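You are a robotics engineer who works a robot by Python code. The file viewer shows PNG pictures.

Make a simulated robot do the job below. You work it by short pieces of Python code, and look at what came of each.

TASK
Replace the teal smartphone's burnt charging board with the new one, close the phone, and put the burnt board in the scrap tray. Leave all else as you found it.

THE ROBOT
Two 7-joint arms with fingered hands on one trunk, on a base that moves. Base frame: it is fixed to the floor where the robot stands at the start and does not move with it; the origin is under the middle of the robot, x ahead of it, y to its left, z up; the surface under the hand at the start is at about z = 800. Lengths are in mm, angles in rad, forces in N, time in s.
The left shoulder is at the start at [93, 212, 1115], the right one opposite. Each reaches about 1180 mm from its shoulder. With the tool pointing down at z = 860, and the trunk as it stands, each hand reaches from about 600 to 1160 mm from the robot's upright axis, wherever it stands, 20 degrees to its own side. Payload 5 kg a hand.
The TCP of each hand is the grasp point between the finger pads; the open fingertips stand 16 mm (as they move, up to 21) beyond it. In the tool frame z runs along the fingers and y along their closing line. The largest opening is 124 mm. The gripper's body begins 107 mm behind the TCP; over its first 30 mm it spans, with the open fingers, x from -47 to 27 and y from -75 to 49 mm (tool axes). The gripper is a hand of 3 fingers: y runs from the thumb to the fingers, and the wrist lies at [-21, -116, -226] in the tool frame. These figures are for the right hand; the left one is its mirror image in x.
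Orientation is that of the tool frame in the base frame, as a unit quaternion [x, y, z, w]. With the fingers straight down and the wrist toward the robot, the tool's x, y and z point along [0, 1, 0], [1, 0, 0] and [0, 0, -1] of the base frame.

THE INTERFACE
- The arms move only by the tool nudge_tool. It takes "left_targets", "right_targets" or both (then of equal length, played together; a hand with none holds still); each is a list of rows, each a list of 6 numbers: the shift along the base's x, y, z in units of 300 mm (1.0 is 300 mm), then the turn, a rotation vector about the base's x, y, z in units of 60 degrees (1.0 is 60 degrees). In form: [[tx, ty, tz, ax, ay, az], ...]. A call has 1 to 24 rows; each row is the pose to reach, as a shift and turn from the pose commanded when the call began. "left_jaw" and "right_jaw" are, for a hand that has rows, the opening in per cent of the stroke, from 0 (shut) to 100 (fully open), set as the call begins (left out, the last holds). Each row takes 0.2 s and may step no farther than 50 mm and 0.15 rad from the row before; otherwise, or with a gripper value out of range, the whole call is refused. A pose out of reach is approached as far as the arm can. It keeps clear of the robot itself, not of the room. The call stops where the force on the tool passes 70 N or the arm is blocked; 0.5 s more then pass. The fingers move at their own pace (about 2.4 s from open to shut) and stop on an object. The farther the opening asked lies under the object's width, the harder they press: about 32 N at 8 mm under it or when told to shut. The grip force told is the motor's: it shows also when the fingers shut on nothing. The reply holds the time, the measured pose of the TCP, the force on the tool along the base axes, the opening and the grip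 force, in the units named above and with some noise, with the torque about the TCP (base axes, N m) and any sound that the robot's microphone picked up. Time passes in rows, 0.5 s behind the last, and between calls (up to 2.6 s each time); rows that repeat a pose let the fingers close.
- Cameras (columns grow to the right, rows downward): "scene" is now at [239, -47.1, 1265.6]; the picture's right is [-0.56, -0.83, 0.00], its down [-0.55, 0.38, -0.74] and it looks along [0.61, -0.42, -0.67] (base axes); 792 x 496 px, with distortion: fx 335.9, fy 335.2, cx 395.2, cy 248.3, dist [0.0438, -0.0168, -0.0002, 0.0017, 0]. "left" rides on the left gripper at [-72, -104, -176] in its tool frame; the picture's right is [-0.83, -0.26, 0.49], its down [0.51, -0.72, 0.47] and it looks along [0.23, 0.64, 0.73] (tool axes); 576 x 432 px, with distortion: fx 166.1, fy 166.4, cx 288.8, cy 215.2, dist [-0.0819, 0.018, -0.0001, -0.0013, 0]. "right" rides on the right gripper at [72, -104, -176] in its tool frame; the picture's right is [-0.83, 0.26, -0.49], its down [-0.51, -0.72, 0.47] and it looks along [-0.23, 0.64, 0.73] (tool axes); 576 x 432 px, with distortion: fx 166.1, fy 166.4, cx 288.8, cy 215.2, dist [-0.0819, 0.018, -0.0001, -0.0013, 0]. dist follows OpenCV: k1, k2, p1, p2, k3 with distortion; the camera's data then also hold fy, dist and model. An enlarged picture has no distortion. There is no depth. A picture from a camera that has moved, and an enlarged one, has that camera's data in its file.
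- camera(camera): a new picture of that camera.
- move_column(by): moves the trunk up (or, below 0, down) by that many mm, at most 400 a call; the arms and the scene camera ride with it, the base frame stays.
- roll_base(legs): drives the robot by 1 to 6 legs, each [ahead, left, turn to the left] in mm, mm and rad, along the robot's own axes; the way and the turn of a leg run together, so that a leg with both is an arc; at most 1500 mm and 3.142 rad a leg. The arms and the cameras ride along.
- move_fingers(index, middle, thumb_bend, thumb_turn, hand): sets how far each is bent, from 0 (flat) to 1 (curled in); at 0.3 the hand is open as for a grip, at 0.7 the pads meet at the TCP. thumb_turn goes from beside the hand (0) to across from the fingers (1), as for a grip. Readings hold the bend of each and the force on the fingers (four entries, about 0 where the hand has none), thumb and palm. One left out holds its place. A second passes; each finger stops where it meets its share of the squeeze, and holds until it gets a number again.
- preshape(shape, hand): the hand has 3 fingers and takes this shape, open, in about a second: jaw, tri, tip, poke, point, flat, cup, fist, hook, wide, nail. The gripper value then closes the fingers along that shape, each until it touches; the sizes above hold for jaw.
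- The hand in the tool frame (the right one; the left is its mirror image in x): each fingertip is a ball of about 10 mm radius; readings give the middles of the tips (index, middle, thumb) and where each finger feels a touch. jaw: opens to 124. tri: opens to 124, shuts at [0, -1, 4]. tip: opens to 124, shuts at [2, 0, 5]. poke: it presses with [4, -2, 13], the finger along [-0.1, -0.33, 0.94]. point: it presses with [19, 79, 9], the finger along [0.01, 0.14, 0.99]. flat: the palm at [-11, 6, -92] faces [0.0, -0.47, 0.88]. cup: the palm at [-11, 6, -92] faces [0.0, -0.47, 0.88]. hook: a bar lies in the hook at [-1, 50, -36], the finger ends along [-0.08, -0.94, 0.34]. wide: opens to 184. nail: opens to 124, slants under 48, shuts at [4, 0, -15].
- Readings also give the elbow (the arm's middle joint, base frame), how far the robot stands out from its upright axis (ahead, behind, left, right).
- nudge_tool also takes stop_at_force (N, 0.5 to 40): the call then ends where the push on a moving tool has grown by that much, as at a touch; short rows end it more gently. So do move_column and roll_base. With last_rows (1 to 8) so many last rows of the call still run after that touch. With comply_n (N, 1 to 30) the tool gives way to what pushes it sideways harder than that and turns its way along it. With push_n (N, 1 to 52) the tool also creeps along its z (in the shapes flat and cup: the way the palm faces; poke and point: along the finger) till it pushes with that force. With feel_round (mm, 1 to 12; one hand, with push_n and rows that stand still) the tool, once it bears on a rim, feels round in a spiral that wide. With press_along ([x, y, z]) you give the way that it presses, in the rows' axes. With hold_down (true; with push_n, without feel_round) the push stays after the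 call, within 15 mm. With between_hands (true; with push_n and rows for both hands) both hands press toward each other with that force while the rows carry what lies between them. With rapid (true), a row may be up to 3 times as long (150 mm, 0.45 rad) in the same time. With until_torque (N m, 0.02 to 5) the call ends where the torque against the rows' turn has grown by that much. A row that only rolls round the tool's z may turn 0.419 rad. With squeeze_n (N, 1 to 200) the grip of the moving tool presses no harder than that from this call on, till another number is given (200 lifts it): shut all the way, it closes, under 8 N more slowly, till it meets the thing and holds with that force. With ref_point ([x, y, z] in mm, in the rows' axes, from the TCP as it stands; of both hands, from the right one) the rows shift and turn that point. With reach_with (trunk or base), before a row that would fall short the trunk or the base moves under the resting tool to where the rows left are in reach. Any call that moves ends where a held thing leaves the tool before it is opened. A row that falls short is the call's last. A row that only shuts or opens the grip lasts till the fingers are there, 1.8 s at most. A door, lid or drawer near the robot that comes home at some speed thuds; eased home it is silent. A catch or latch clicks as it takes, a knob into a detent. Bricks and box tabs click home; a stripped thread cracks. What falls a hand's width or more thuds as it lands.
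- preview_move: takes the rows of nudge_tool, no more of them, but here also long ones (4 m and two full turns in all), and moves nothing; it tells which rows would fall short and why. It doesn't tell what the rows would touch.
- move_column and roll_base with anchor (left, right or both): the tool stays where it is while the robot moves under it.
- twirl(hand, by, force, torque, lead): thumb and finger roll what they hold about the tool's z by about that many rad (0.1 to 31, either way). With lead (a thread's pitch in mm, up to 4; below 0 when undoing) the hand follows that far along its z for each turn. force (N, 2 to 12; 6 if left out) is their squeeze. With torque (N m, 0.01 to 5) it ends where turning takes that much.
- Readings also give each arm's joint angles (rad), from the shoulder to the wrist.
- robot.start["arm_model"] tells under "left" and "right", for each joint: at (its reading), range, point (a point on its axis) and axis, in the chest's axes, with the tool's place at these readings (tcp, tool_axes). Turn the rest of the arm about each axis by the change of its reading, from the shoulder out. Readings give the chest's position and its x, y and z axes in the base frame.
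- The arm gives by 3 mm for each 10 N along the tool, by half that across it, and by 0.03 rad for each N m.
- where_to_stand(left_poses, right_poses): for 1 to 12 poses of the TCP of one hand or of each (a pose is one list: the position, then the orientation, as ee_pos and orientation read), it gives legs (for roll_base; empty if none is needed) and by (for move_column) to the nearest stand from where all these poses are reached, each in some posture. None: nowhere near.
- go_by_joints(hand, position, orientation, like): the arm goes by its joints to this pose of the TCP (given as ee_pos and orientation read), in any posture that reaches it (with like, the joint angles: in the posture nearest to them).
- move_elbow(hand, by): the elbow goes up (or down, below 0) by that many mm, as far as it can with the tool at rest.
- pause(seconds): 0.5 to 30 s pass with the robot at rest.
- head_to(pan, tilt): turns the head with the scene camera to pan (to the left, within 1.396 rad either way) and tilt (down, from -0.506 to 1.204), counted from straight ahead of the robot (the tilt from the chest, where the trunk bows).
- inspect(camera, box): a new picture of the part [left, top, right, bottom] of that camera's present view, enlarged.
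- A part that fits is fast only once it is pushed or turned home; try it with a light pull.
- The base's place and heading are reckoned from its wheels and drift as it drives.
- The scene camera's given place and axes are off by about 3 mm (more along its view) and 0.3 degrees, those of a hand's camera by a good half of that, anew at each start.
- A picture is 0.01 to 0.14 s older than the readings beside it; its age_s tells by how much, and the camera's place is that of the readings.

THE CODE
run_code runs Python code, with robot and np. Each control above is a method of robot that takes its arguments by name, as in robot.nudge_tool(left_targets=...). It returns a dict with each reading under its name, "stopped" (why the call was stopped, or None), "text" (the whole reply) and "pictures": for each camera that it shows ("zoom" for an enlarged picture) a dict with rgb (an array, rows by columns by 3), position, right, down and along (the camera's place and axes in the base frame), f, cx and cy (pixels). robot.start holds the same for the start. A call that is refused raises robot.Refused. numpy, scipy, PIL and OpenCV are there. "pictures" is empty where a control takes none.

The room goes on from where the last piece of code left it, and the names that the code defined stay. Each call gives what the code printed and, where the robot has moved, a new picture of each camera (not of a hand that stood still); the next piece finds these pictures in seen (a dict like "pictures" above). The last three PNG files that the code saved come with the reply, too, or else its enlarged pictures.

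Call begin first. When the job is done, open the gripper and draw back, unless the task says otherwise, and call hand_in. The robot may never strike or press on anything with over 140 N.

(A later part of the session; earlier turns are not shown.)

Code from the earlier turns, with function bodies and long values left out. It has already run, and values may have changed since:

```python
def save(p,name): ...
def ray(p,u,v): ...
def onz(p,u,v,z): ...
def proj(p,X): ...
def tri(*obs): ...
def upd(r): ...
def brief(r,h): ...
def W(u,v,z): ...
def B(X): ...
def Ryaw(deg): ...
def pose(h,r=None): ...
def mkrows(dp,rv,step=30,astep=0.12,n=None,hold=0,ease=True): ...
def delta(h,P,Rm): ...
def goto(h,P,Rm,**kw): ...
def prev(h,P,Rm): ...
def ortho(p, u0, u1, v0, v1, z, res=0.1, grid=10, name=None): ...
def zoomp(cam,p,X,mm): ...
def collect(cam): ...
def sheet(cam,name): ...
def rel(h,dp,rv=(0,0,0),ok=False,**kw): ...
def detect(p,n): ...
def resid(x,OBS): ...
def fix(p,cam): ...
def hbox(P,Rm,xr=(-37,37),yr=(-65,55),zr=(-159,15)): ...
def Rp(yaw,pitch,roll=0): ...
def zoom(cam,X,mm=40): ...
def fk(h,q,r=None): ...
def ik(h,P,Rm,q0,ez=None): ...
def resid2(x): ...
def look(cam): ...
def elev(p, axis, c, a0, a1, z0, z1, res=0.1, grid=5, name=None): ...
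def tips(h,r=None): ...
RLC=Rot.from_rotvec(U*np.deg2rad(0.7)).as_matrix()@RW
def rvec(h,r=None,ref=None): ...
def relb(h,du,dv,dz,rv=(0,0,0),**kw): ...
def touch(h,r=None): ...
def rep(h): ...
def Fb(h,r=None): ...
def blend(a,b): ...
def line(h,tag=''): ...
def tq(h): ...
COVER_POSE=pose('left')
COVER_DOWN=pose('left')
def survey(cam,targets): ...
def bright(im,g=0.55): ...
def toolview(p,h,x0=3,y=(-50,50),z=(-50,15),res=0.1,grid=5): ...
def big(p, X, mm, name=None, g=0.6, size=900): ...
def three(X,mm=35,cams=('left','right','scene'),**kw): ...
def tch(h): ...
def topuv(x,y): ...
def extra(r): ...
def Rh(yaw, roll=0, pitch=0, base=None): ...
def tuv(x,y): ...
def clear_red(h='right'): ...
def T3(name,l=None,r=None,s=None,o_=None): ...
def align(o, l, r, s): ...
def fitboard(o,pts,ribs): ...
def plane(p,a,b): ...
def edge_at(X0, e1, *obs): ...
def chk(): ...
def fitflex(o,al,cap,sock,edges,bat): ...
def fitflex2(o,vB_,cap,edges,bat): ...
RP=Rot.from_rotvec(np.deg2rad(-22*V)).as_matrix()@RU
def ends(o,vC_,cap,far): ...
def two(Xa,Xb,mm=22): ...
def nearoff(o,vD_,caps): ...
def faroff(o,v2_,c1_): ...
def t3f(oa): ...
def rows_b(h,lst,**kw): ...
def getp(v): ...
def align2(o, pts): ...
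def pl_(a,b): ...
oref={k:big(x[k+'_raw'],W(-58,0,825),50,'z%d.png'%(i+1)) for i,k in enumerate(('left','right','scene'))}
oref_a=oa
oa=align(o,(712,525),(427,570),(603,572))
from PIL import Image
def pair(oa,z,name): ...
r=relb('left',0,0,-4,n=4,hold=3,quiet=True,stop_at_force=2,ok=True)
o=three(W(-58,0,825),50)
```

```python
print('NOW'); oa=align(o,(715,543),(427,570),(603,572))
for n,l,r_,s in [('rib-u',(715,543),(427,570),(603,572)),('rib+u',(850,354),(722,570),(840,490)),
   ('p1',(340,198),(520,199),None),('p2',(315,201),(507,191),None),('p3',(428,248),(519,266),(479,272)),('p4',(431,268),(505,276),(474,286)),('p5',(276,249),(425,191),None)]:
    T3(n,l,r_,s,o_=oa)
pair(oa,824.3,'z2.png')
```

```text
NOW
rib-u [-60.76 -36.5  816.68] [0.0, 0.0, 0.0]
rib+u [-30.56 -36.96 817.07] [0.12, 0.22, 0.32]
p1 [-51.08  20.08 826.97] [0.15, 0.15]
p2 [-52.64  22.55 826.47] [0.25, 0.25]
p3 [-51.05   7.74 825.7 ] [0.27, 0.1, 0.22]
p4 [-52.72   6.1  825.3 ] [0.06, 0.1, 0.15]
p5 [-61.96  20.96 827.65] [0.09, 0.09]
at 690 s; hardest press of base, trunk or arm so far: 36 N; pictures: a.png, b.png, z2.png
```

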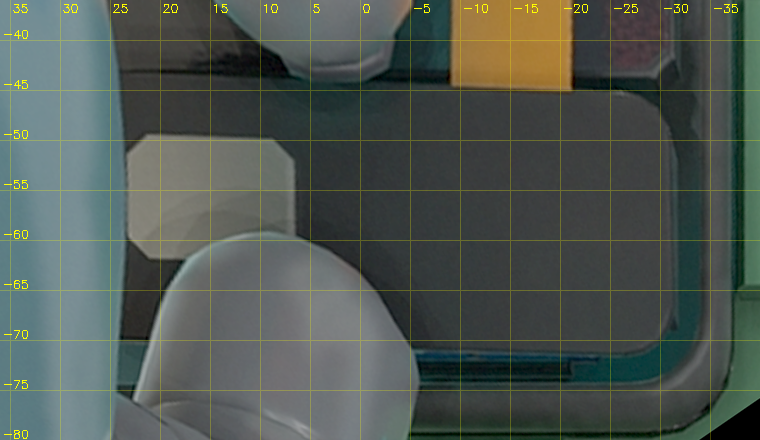

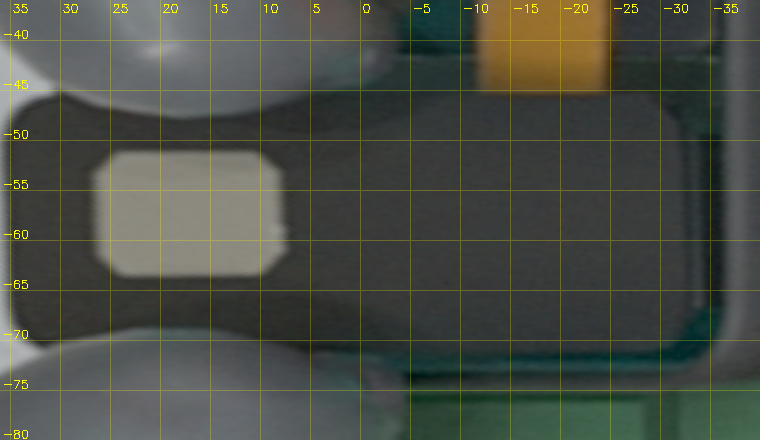

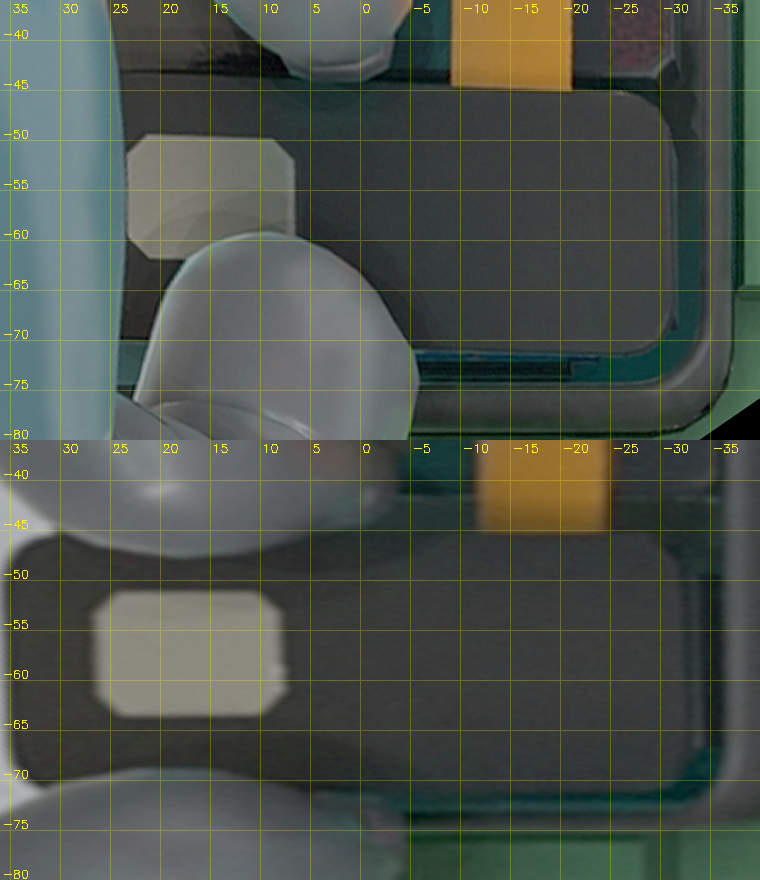

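```python
r=relb('left',0,0,-2,n=3,hold=2,quiet=True,stop_at_force=2,ok=True); line('left','d2'); tch('left')
for i in range(6):
    r=relb('left',0,0,-0.7,n=1,hold=3,quiet=True,ok=True); line('left','d%.1f'%(2.7+0.7*i)); tch('left')
    if r['stopped'] or 'heard' in r['text'] or r['left_wrist_force'][2]>2.0: print(r['stopped']); break
o=three(W(-58,0,825),50)
```

```text
d2 [-56.9   6.2 816. ] F [ 0.3 -0.2 -0.1] w 18.1 g 4.8 [3.5, 0.0, 3.4]  
     touch [[0.9, 11.0, -5.7], None, [2.1, -13.8, -6.8]] tips [[-5.1, 19.0, -14.0], [-3.2, -22.0, -15.8]] T [-0.01 -0.01  0.01]
d2.7 [-57.3   7.  816.1] F [0.  0.1 0.8] w 18.1 g 4.0 [3.5, 0.0, 4.6]  
     touch [[1.3, 12.7, -6.1], None, [2.9, -14.6, -6.6]] tips [[-5.1, 19.0, -14.0], [-3.2, -22.0, -15.8]] T [ 0.05  0.03 -0.02]
d3.4 [-57.3   6.8 816.1] F [-0.5  0.3  1. ] w 18.1 g 3.5 [3.4, 0.1, 4.8]  
     touch [[1.0, 11.2, -6.3], None, [3.4, -14.9, -6.0]] tips [[-5.1, 19.0, -14.0], [-3.2, -22.0, -15.8]] T [0.01 0.01 0.  ]
d4.1 [-57.4   6.7 815.8] F [ 0.  -0.1  2.2] w 18.2 g 4.5 [3.9, 0.0, 6.1]  
     touch [[0.8, 11.8, -5.3], None, [3.3, -14.7, -6.5]] tips [[-5.1, 19.0, -14.0], [-3.2, -22.0, -15.8]] T [ 0.02 -0.01  0.02]
None
at 694 s; hardest press of base, trunk or arm so far: 36 N; pictures: scene, o1.png, o2.png, o3.png
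```

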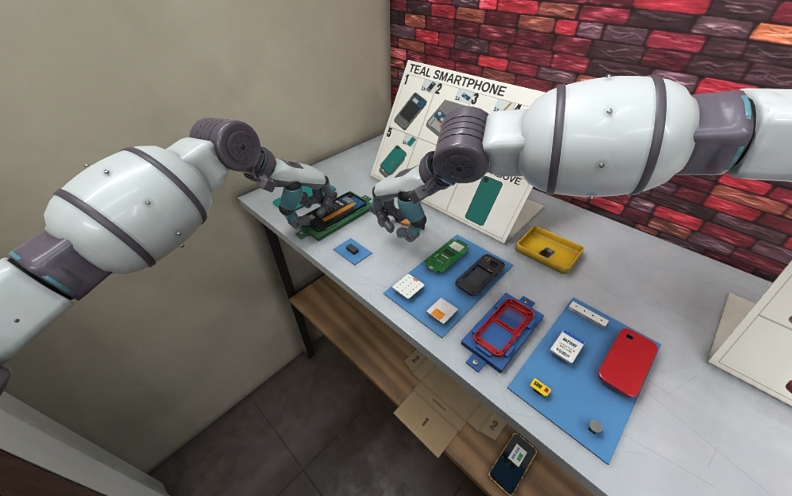

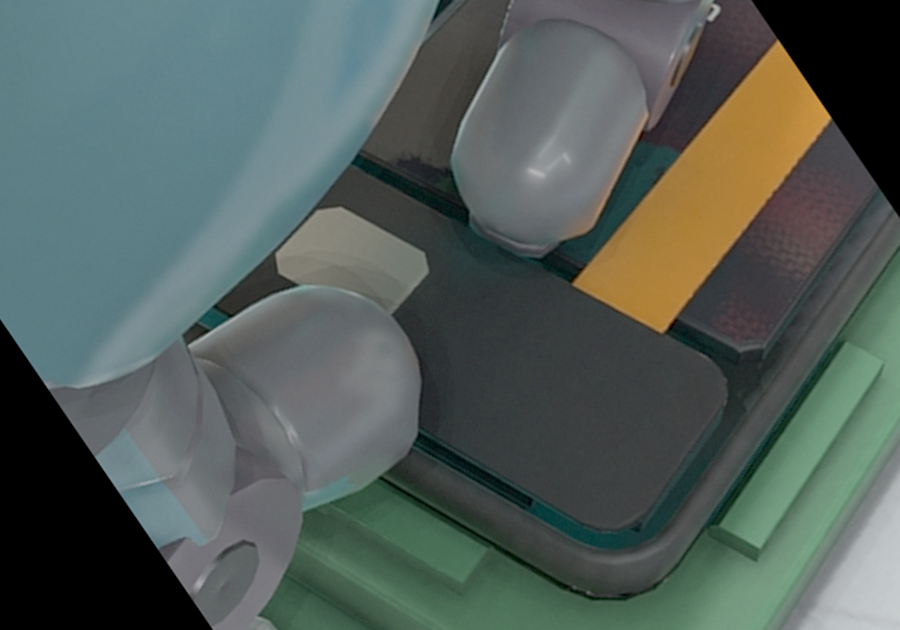

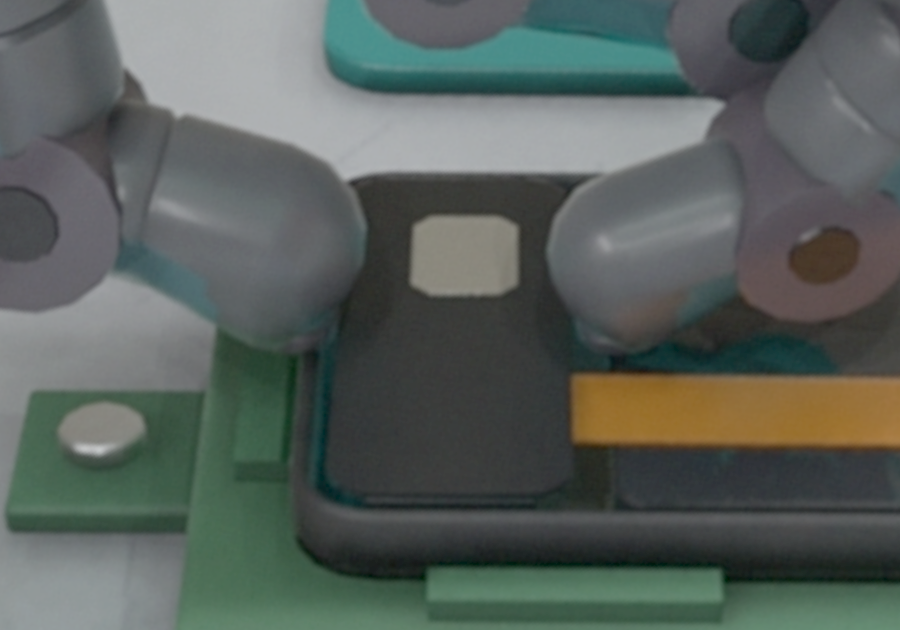

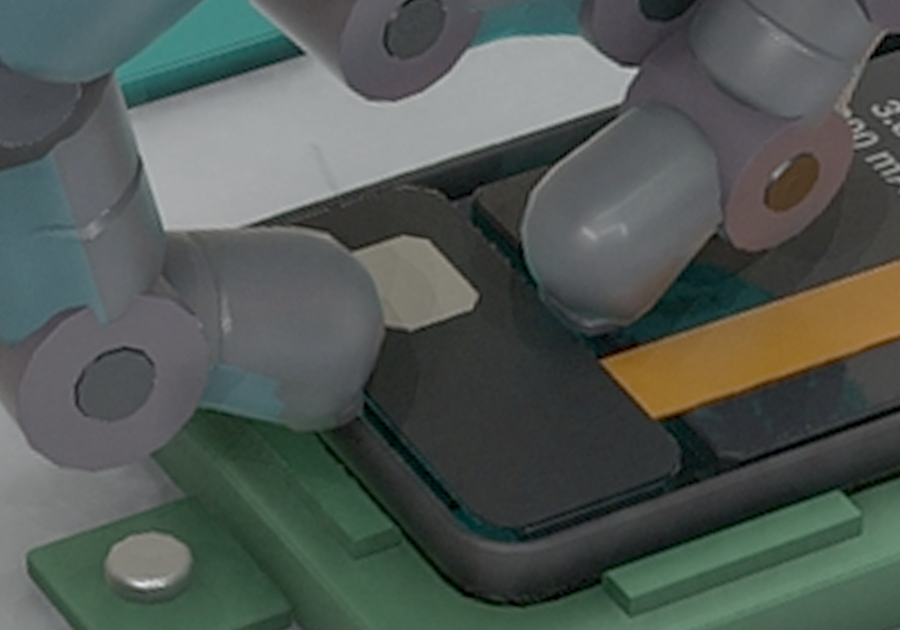

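```python
r=relb('left',0,0,0.9,n=1,hold=2,quiet=True,ok=True); line('left','ease'); tch('left')
r=relb('left',0,0,0,n=1,hold=5,jaw=21,quiet=True,ok=True); line('left','open'); tch('left')
o=three(W(-58,0,825),50)
```

```text
ease [-57.5   6.7 815.8] F [-0.  -0.1  2.1] w 18.2 g 4.1 [4.1, 0.0, 6.4]  
     touch [[1.0, 12.3, -5.8], None, [3.2, -14.7, -6.1]] tips [[-5.1, 19.0, -14.0], [-3.2, -22.0, -15.8]] T [0.   0.04 0.02]
open [-57.2   7.2 813.4] F [ 0.2 -0.   1.4] w 26.8 g 0.2 [0.1, 0.0, 1.1]  
     touch [None, None, [3.2, -15.0, -6.5]] tips [[-4.0, 22.9, -14.7], [-3.0, -24.7, -17.0]] T [0.   0.02 0.  ]
at 696 s; hardest press of base, trunk or arm so far: 36 N; pictures: scene, left, o1.png, o2.png, o3.png
```

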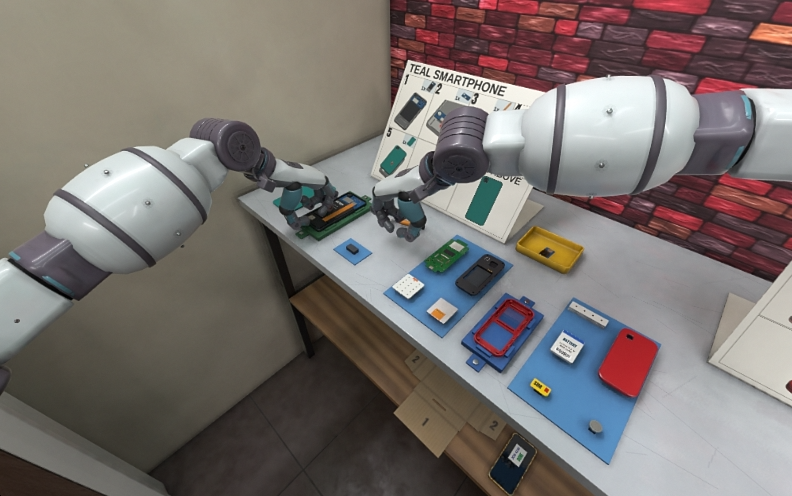

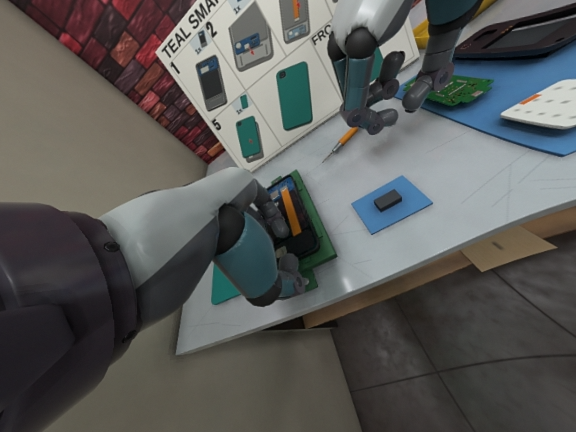

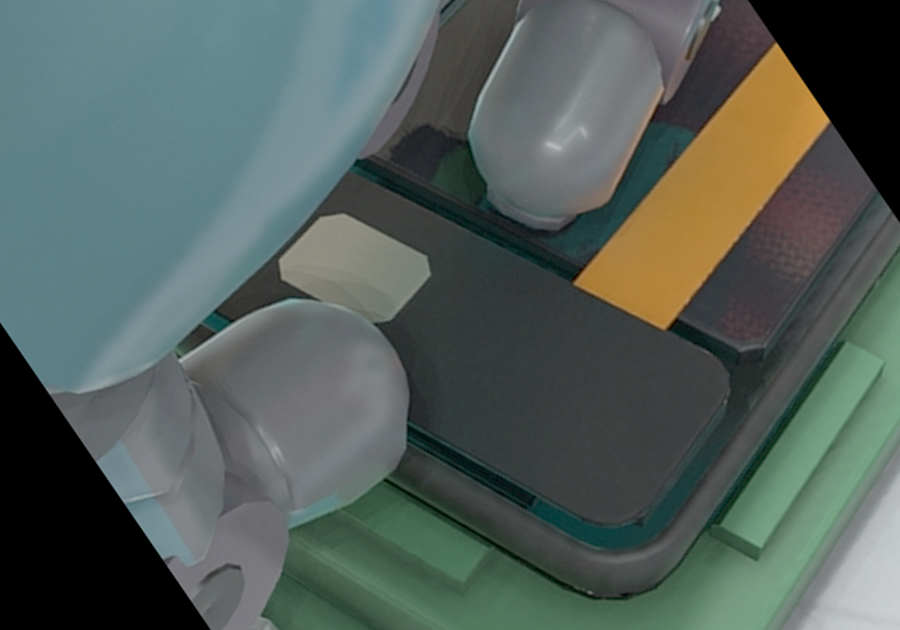

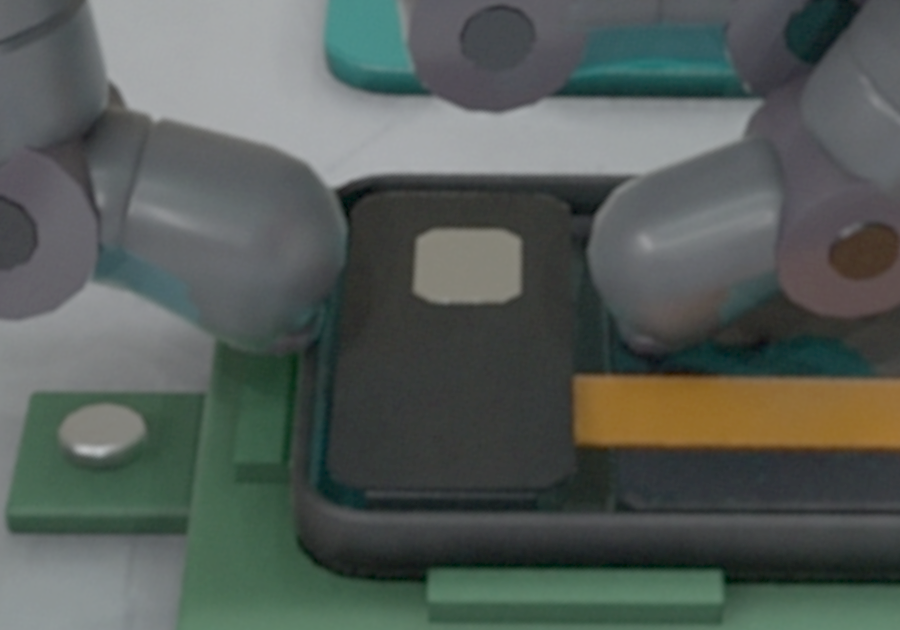

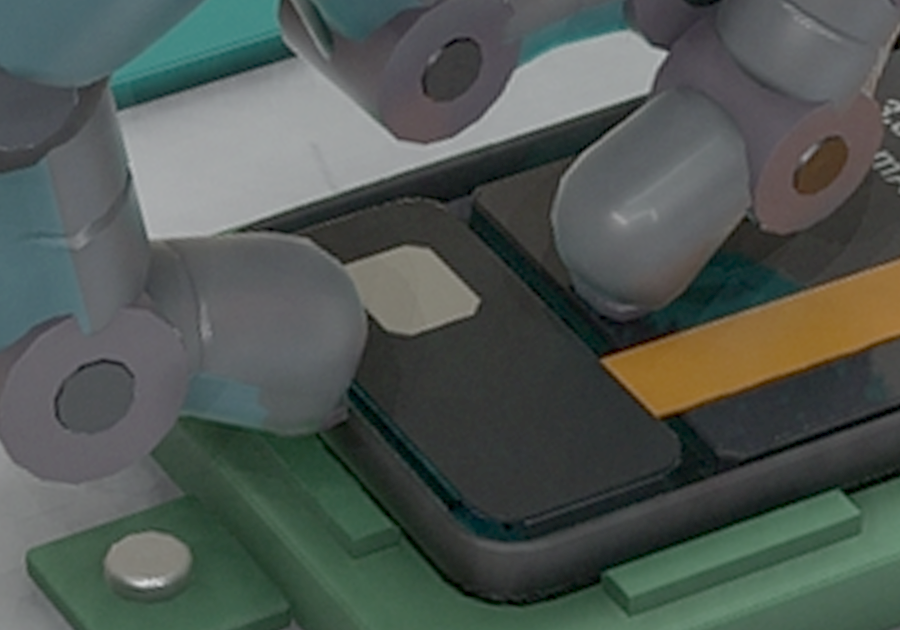

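```python
r=relb('left',0,0,4,n=2,hold=2,quiet=True,ok=True); line('left','up'); tch('left')
r=relb('left',0,0,16,n=3,hold=3,quiet=True,ok=True); line('left','up'); tch('left')
o=three(W(-58,0,822),50)
```

```text
up [-56.7   5.8 817. ] F [-0.   0.1 -0.3] w 26.2 g 0.1 [0.1, 0.1, 0.0]  
     touch None tips [[-4.0, 22.9, -14.7], [-3.4, -23.7, -16.4]] T [-0.04  0.01 -0.03]
up [-56.4   6.5 834.7] F [-0.3  0.3 -0. ] w 26.2 g 0.0 [0.1, 0.1, 0.0]  
     touch None tips [[-4.0, 22.9, -14.7], [-3.4, -23.7, -16.4]] T [-0.01 -0.03  0.  ]
at 699 s; hardest press of base, trunk or arm so far: 36 N; pictures: scene, left, o1.png, o2.png, o3.png
```

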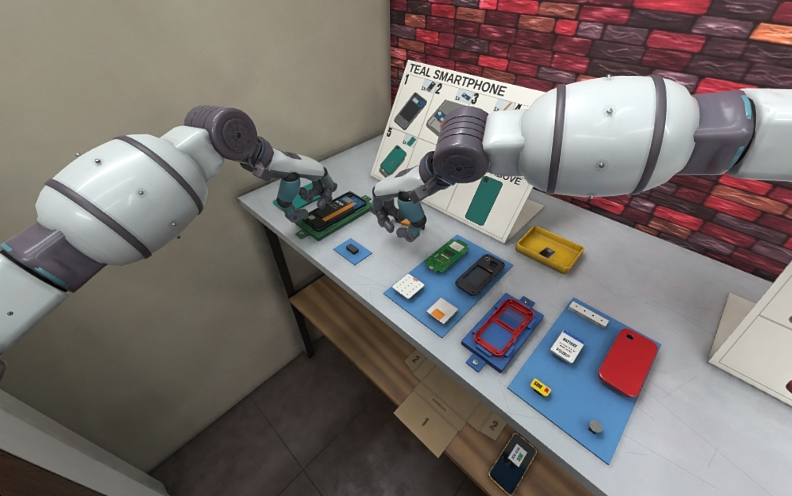

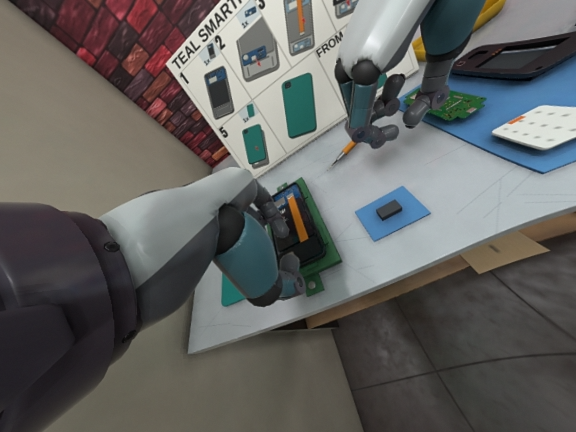

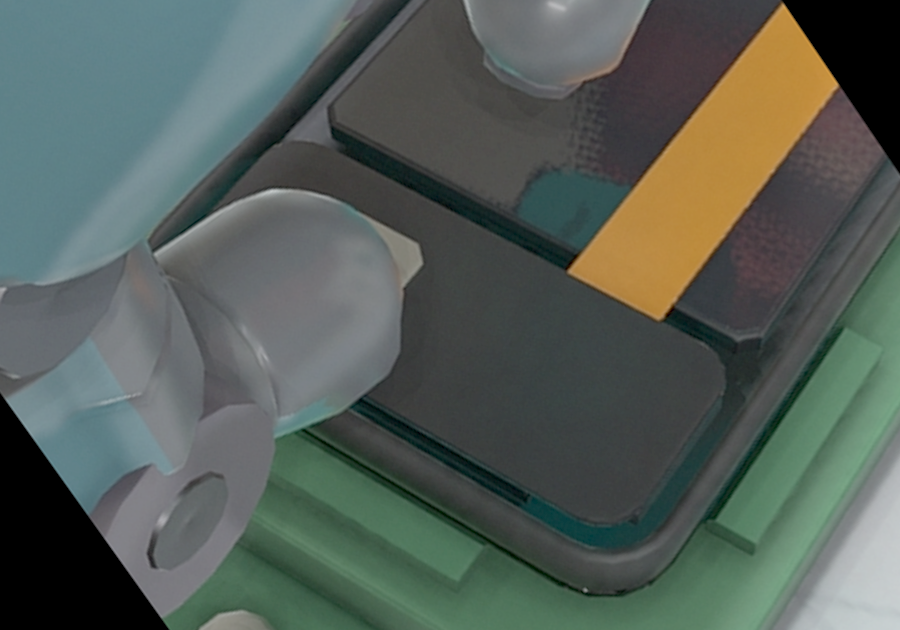

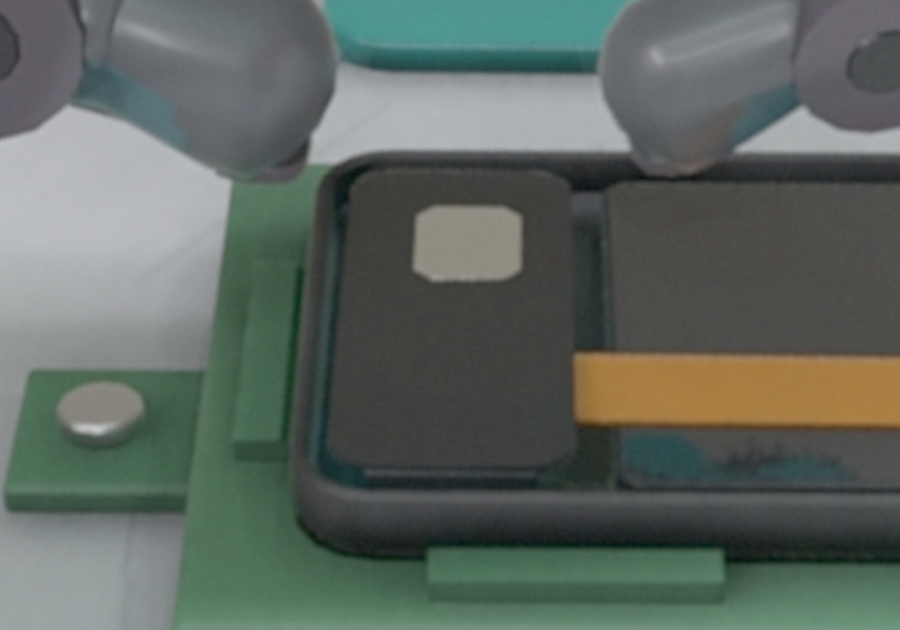

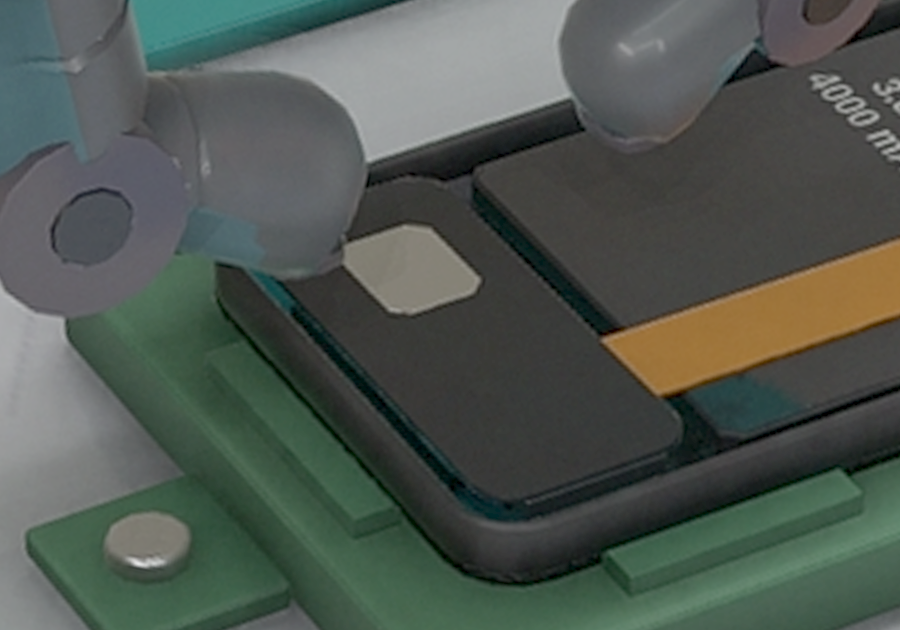

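```python
oa=align(o,(710,522),(428,548),(605,552))
for n,l,r_,s in [('rib-u',(710,522),(428,548),(605,552)),('rib+u',(842,327),(724,548),(842,469)),
   ('p3',(419,244),(522,271),(482,279)),('p4',(422,263),(507,280),(477,293))]:
    T3(n,l,r_,s,o_=oa)
pair(oa,821.3,'z2.png'); Image.open('z1.png').close(); pair(oref_a,821.3,'z1.png'); Image.open('z2.png').copy().save('z2.png')
```

```text
rib-u [-60.52 -35.44 816.17] [0.0, 0.0, 0.0]
rib+u [-30.18 -35.44 816.2 ] [0.02, 0.22, 0.21]
p3 [-50.56   9.12 821.15] [0.17, 0.17, 0.29]
p4 [-52.29   7.44 820.9 ] [0.11, 0.24, 0.34]
at 699 s; hardest press of base, trunk or arm so far: 36 N; pictures: b.png, z1.png, z2.png
```

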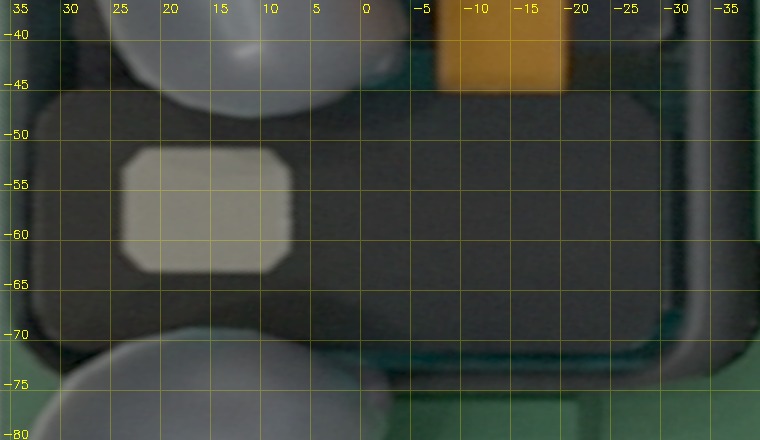

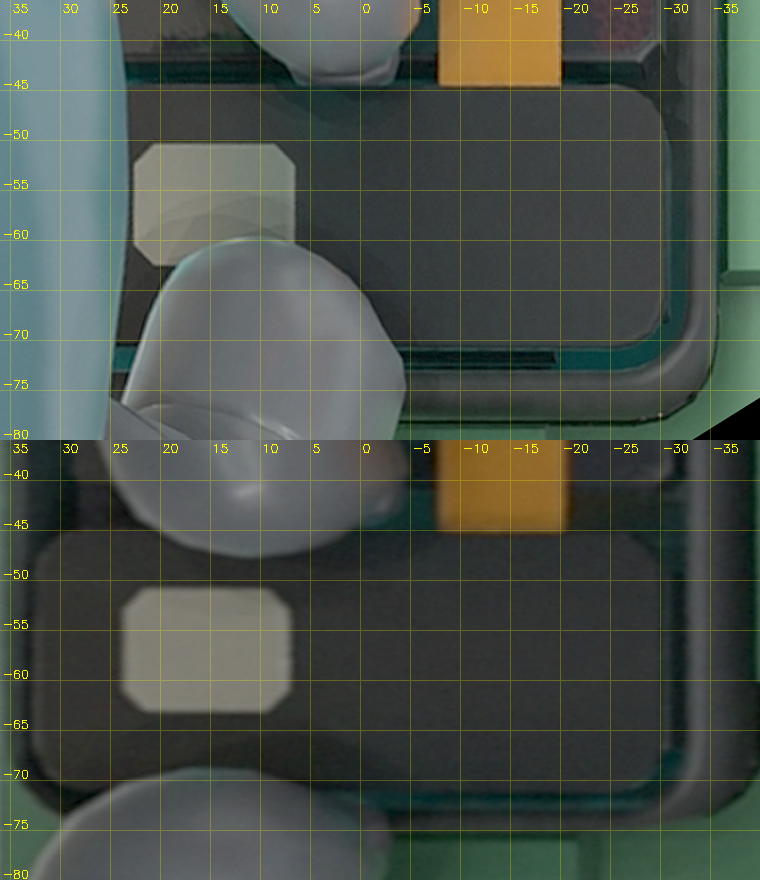

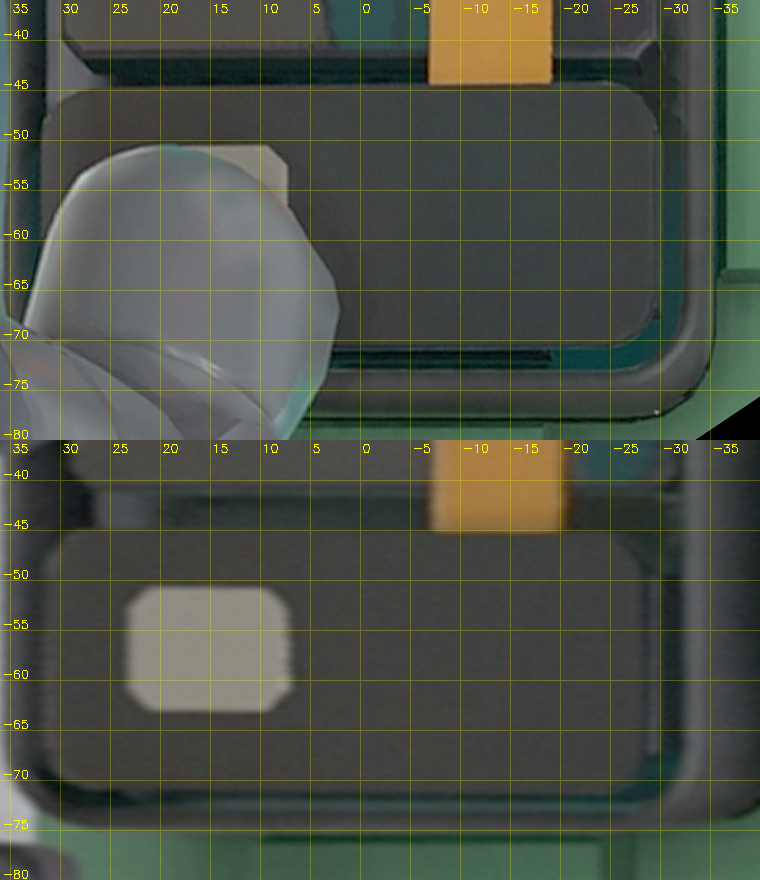

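```python
relb('left',0,0,35,n=4,hold=1,quiet=True)
r=upd(robot.preshape(shape='poke',hand='left')); 
r=goto('left',W(-61.9,0.5,860),RP,quiet=True,hold=1); line('left','RP'); print('elbow',B(np.array(r['left_elbow'])))
r=goto('left',W(-61.9,0.5,838),RP,quiet=True,hold=3); line('left','RP'); print('elbow',B(np.array(r['left_elbow']))); tch('left')
o=three(W(-58,0,825),50)
```

```text
RP [-60.5   1.8 859.2] F [ 0.3  0.9 -0.7] w 0.5 g 0.1 [0.0, 0.0, 0.0]  
elbow [-660.98 -127.58  934.2 ]
RP [-64.1  -0.2 838.4] F [ 0.1  0.4 -0.4] w 0.5 g 0.0 [0.0, 0.0, 0.0]  
elbow [-661.98 -131.44  924.7 ]
     touch None tips [[-5.3, 0.7, 3.9], [-8.2, -3.7, -49.9]] T [ 0.03 -0.02  0.01]
at 704 s; hardest press of base, trunk or arm so far: 36 N; pictures: scene, left, o1.png, o2.png, o3.png
```

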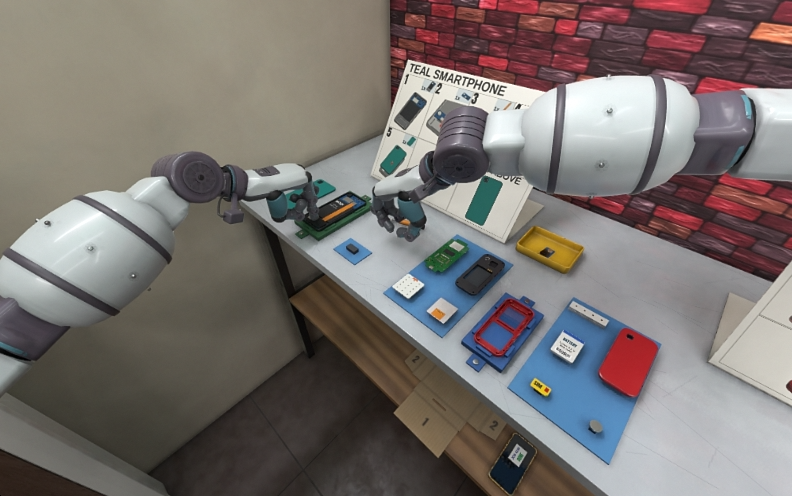

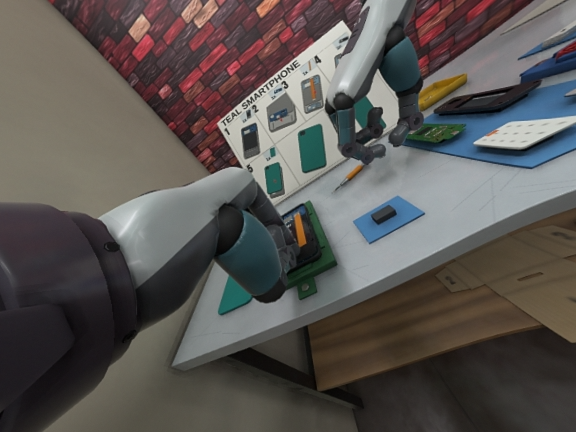

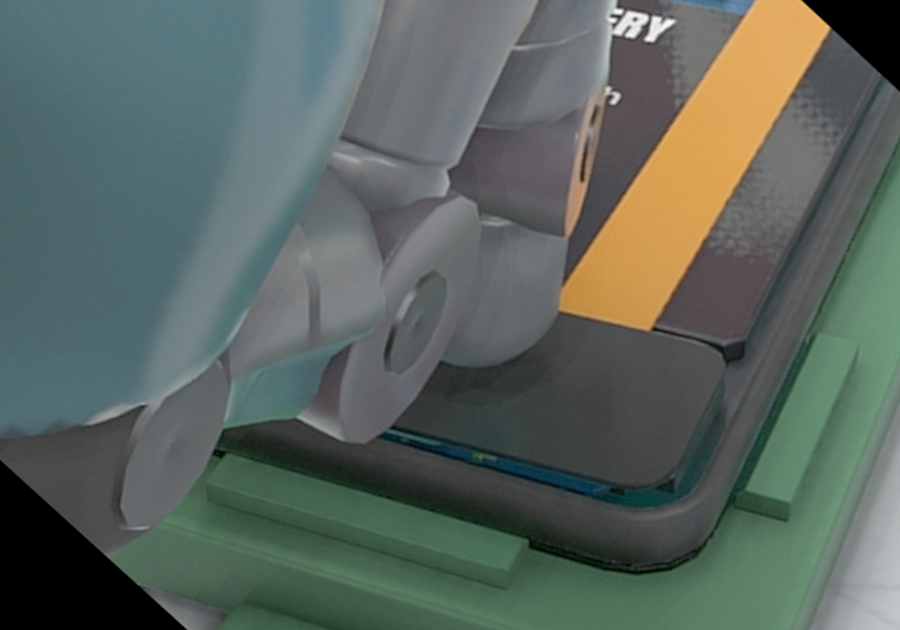

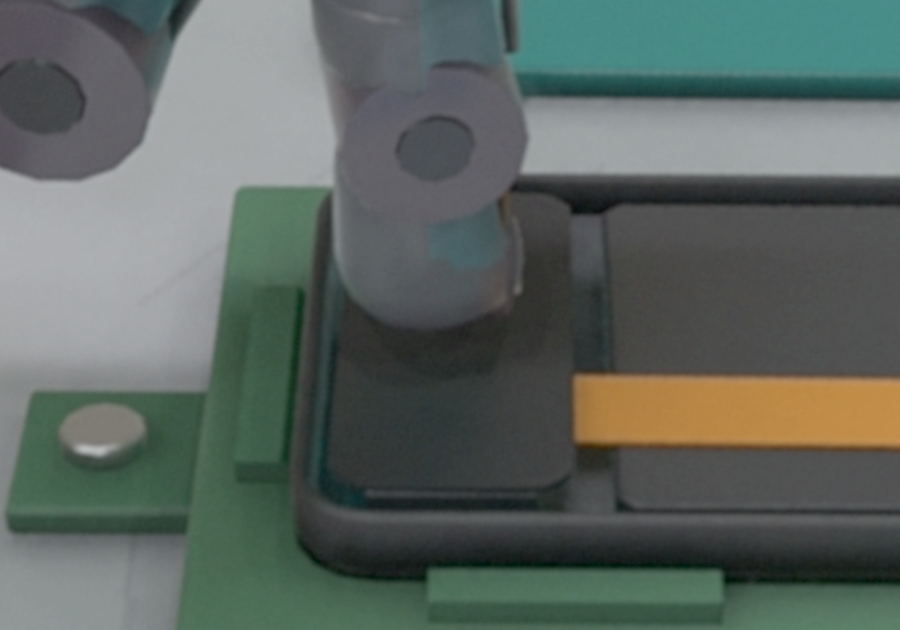

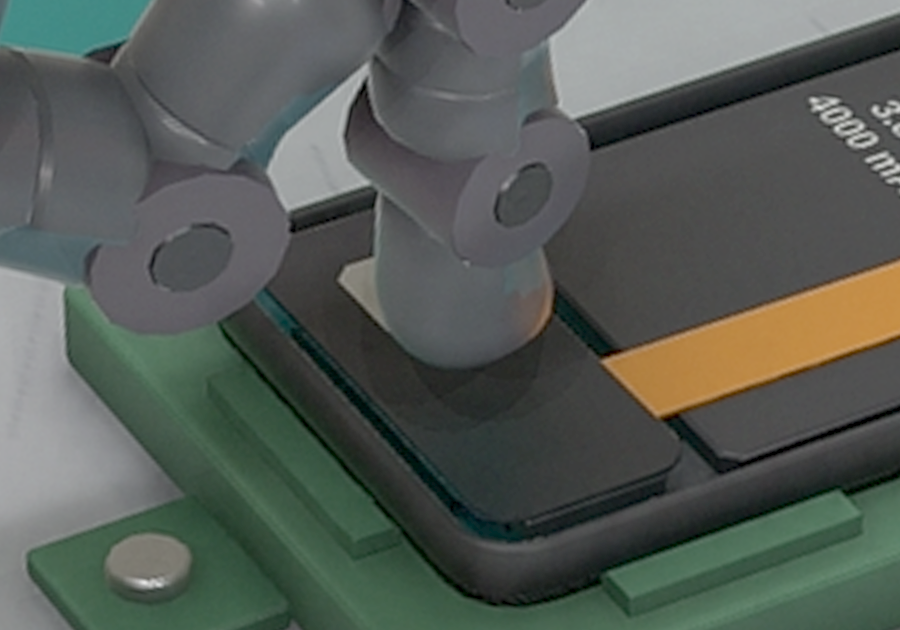

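```python
relb('left',2.7,0,-2,n=2,hold=2,quiet=True)
r=relb('left',0,0,-8,n=12,hold=0,quiet=True,stop_at_force=1.2,ok=True); line('left','touch'); print(r['stopped'])
for i in range(8):
    if 'heard' in r['text'] or r['left_wrist_force'][2]>7.0: break
    r=relb('left',0,0,-0.7,n=1,hold=3,quiet=True,ok=True); line('left','p%d'%i)
tch('left')
o=three(W(-58,0,825),50)
```

```text
touch [-61.2  -1.  832.3] F [ 0.3 -1.2  1.3] w 0.5 g 0.0 [1.1, 0.0, 0.1] ['heard: snap'] stopped in row 9 (left hand): the force on the tool changed by as much as was asked; the c
stopped in row 9 (left hand): the force on the tool changed by as much as was asked; the commanded pose now lies on the row's line, as far along as the tool got
     touch [[-6.4, 2.4, 13.9], None, None] tips [[-5.3, 0.7, 3.9], [-8.2, -3.7, -49.9]] T [-0.03 -0.04  0.02]
at 707 s; hardest press of base, trunk or arm so far: 36 N; pictures: scene, left, o1.png, o2.png, o3.png
```

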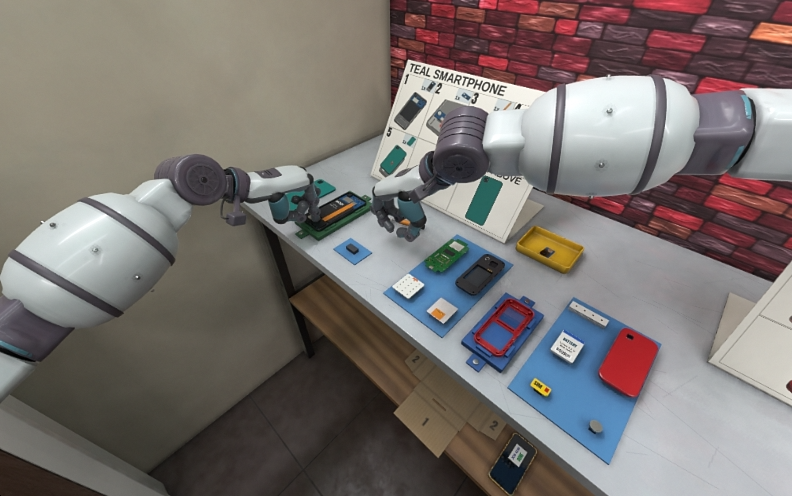

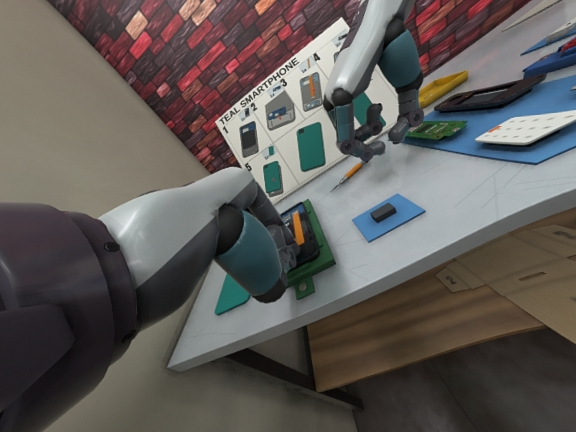

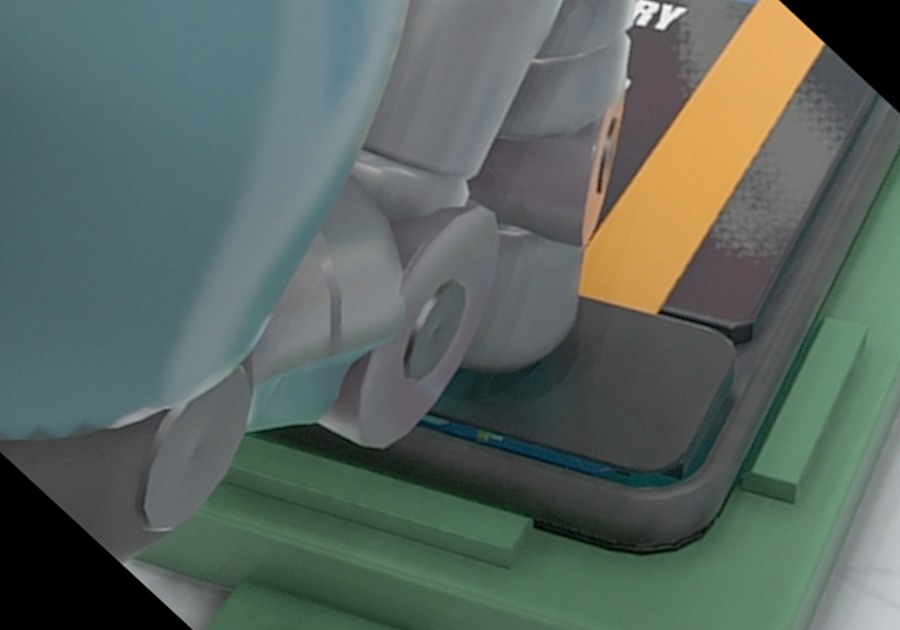

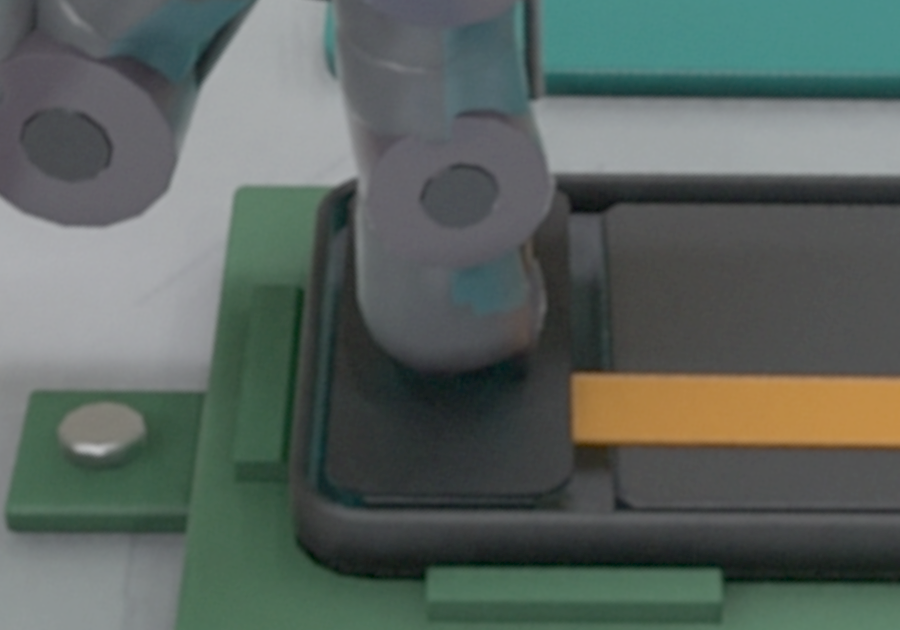

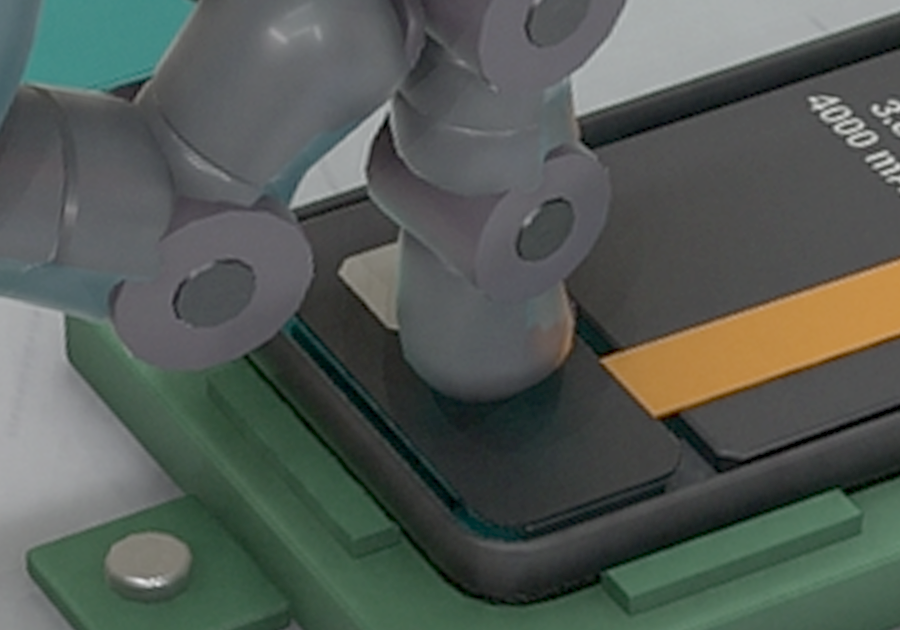

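```python
for i in range(2):
    r=relb('left',0,0,-0.8,n=1,hold=3,quiet=True,ok=True); line('left','p%d'%i)
    if r['left_wrist_force'][2]>4.0: break
r=relb('left',0,0,6,n=4,hold=1,quiet=True,ok=True); line('left','up'); tch('left')
r=relb('left',0,0,40,n=4,hold=3,quiet=True,ok=True); line('left','up')
o=three(W(-58,0,822),50)
print(COVER_POSE); print(COVER_DOWN); print(B(COVER_POSE[0]),B(COVER_DOWN[0])); print(RLC)
```

```text
p0 [-60.3  -1.2 832.6] F [-0.1 -0.1  1.2] w 0.5 g 0.2 [1.1, 0.0, 0.0]  
p1 [-60.3  -1.2 832.8] F [-0.7 -0.5  2.6] w 0.5 g 0.0 [2.4, 0.0, 0.0]  
up [-59.9  -0.4 836.5] F [ 0.5 -0.7 -0.2] w 0.5 g 0.1 [0.0, 0.0, 0.0]  
     touch None tips [[-4.4, 1.0, 3.9], [-8.2, -3.6, -49.6]] T [-0.02 -0.02  0.  ]
up [-59.9   0.6 875.6] F [0.2 0.  0.1] w 0.5 g 0.1 [0.1, 0.1, 0.0]  
(array([ 807.3, -102.3,  844.5]), array([[-0.54,  0.84,  0.01],
       [ 0.84,  0.54,  0.  ],
       [-0.  ,  0.01, -1.  ]]))
(array([912. , -35.6, 820.4]), array([[-0.54,  0.84,  0.01],
       [ 0.84,  0.54, -0.  ],
       [-0.01,  0.01, -1.  ]]))
[  0.76   0.64 844.5 ] [ -0.15 124.78 820.4 ]
[[-0.53  0.85  0.01]
 [ 0.85  0.53  0.01]
 [-0.    0.01 -1.  ]]
at 711 s; hardest press of base, trunk or arm so far: 36 N; pictures: scene, left, o1.png, o2.png, o3.png
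```

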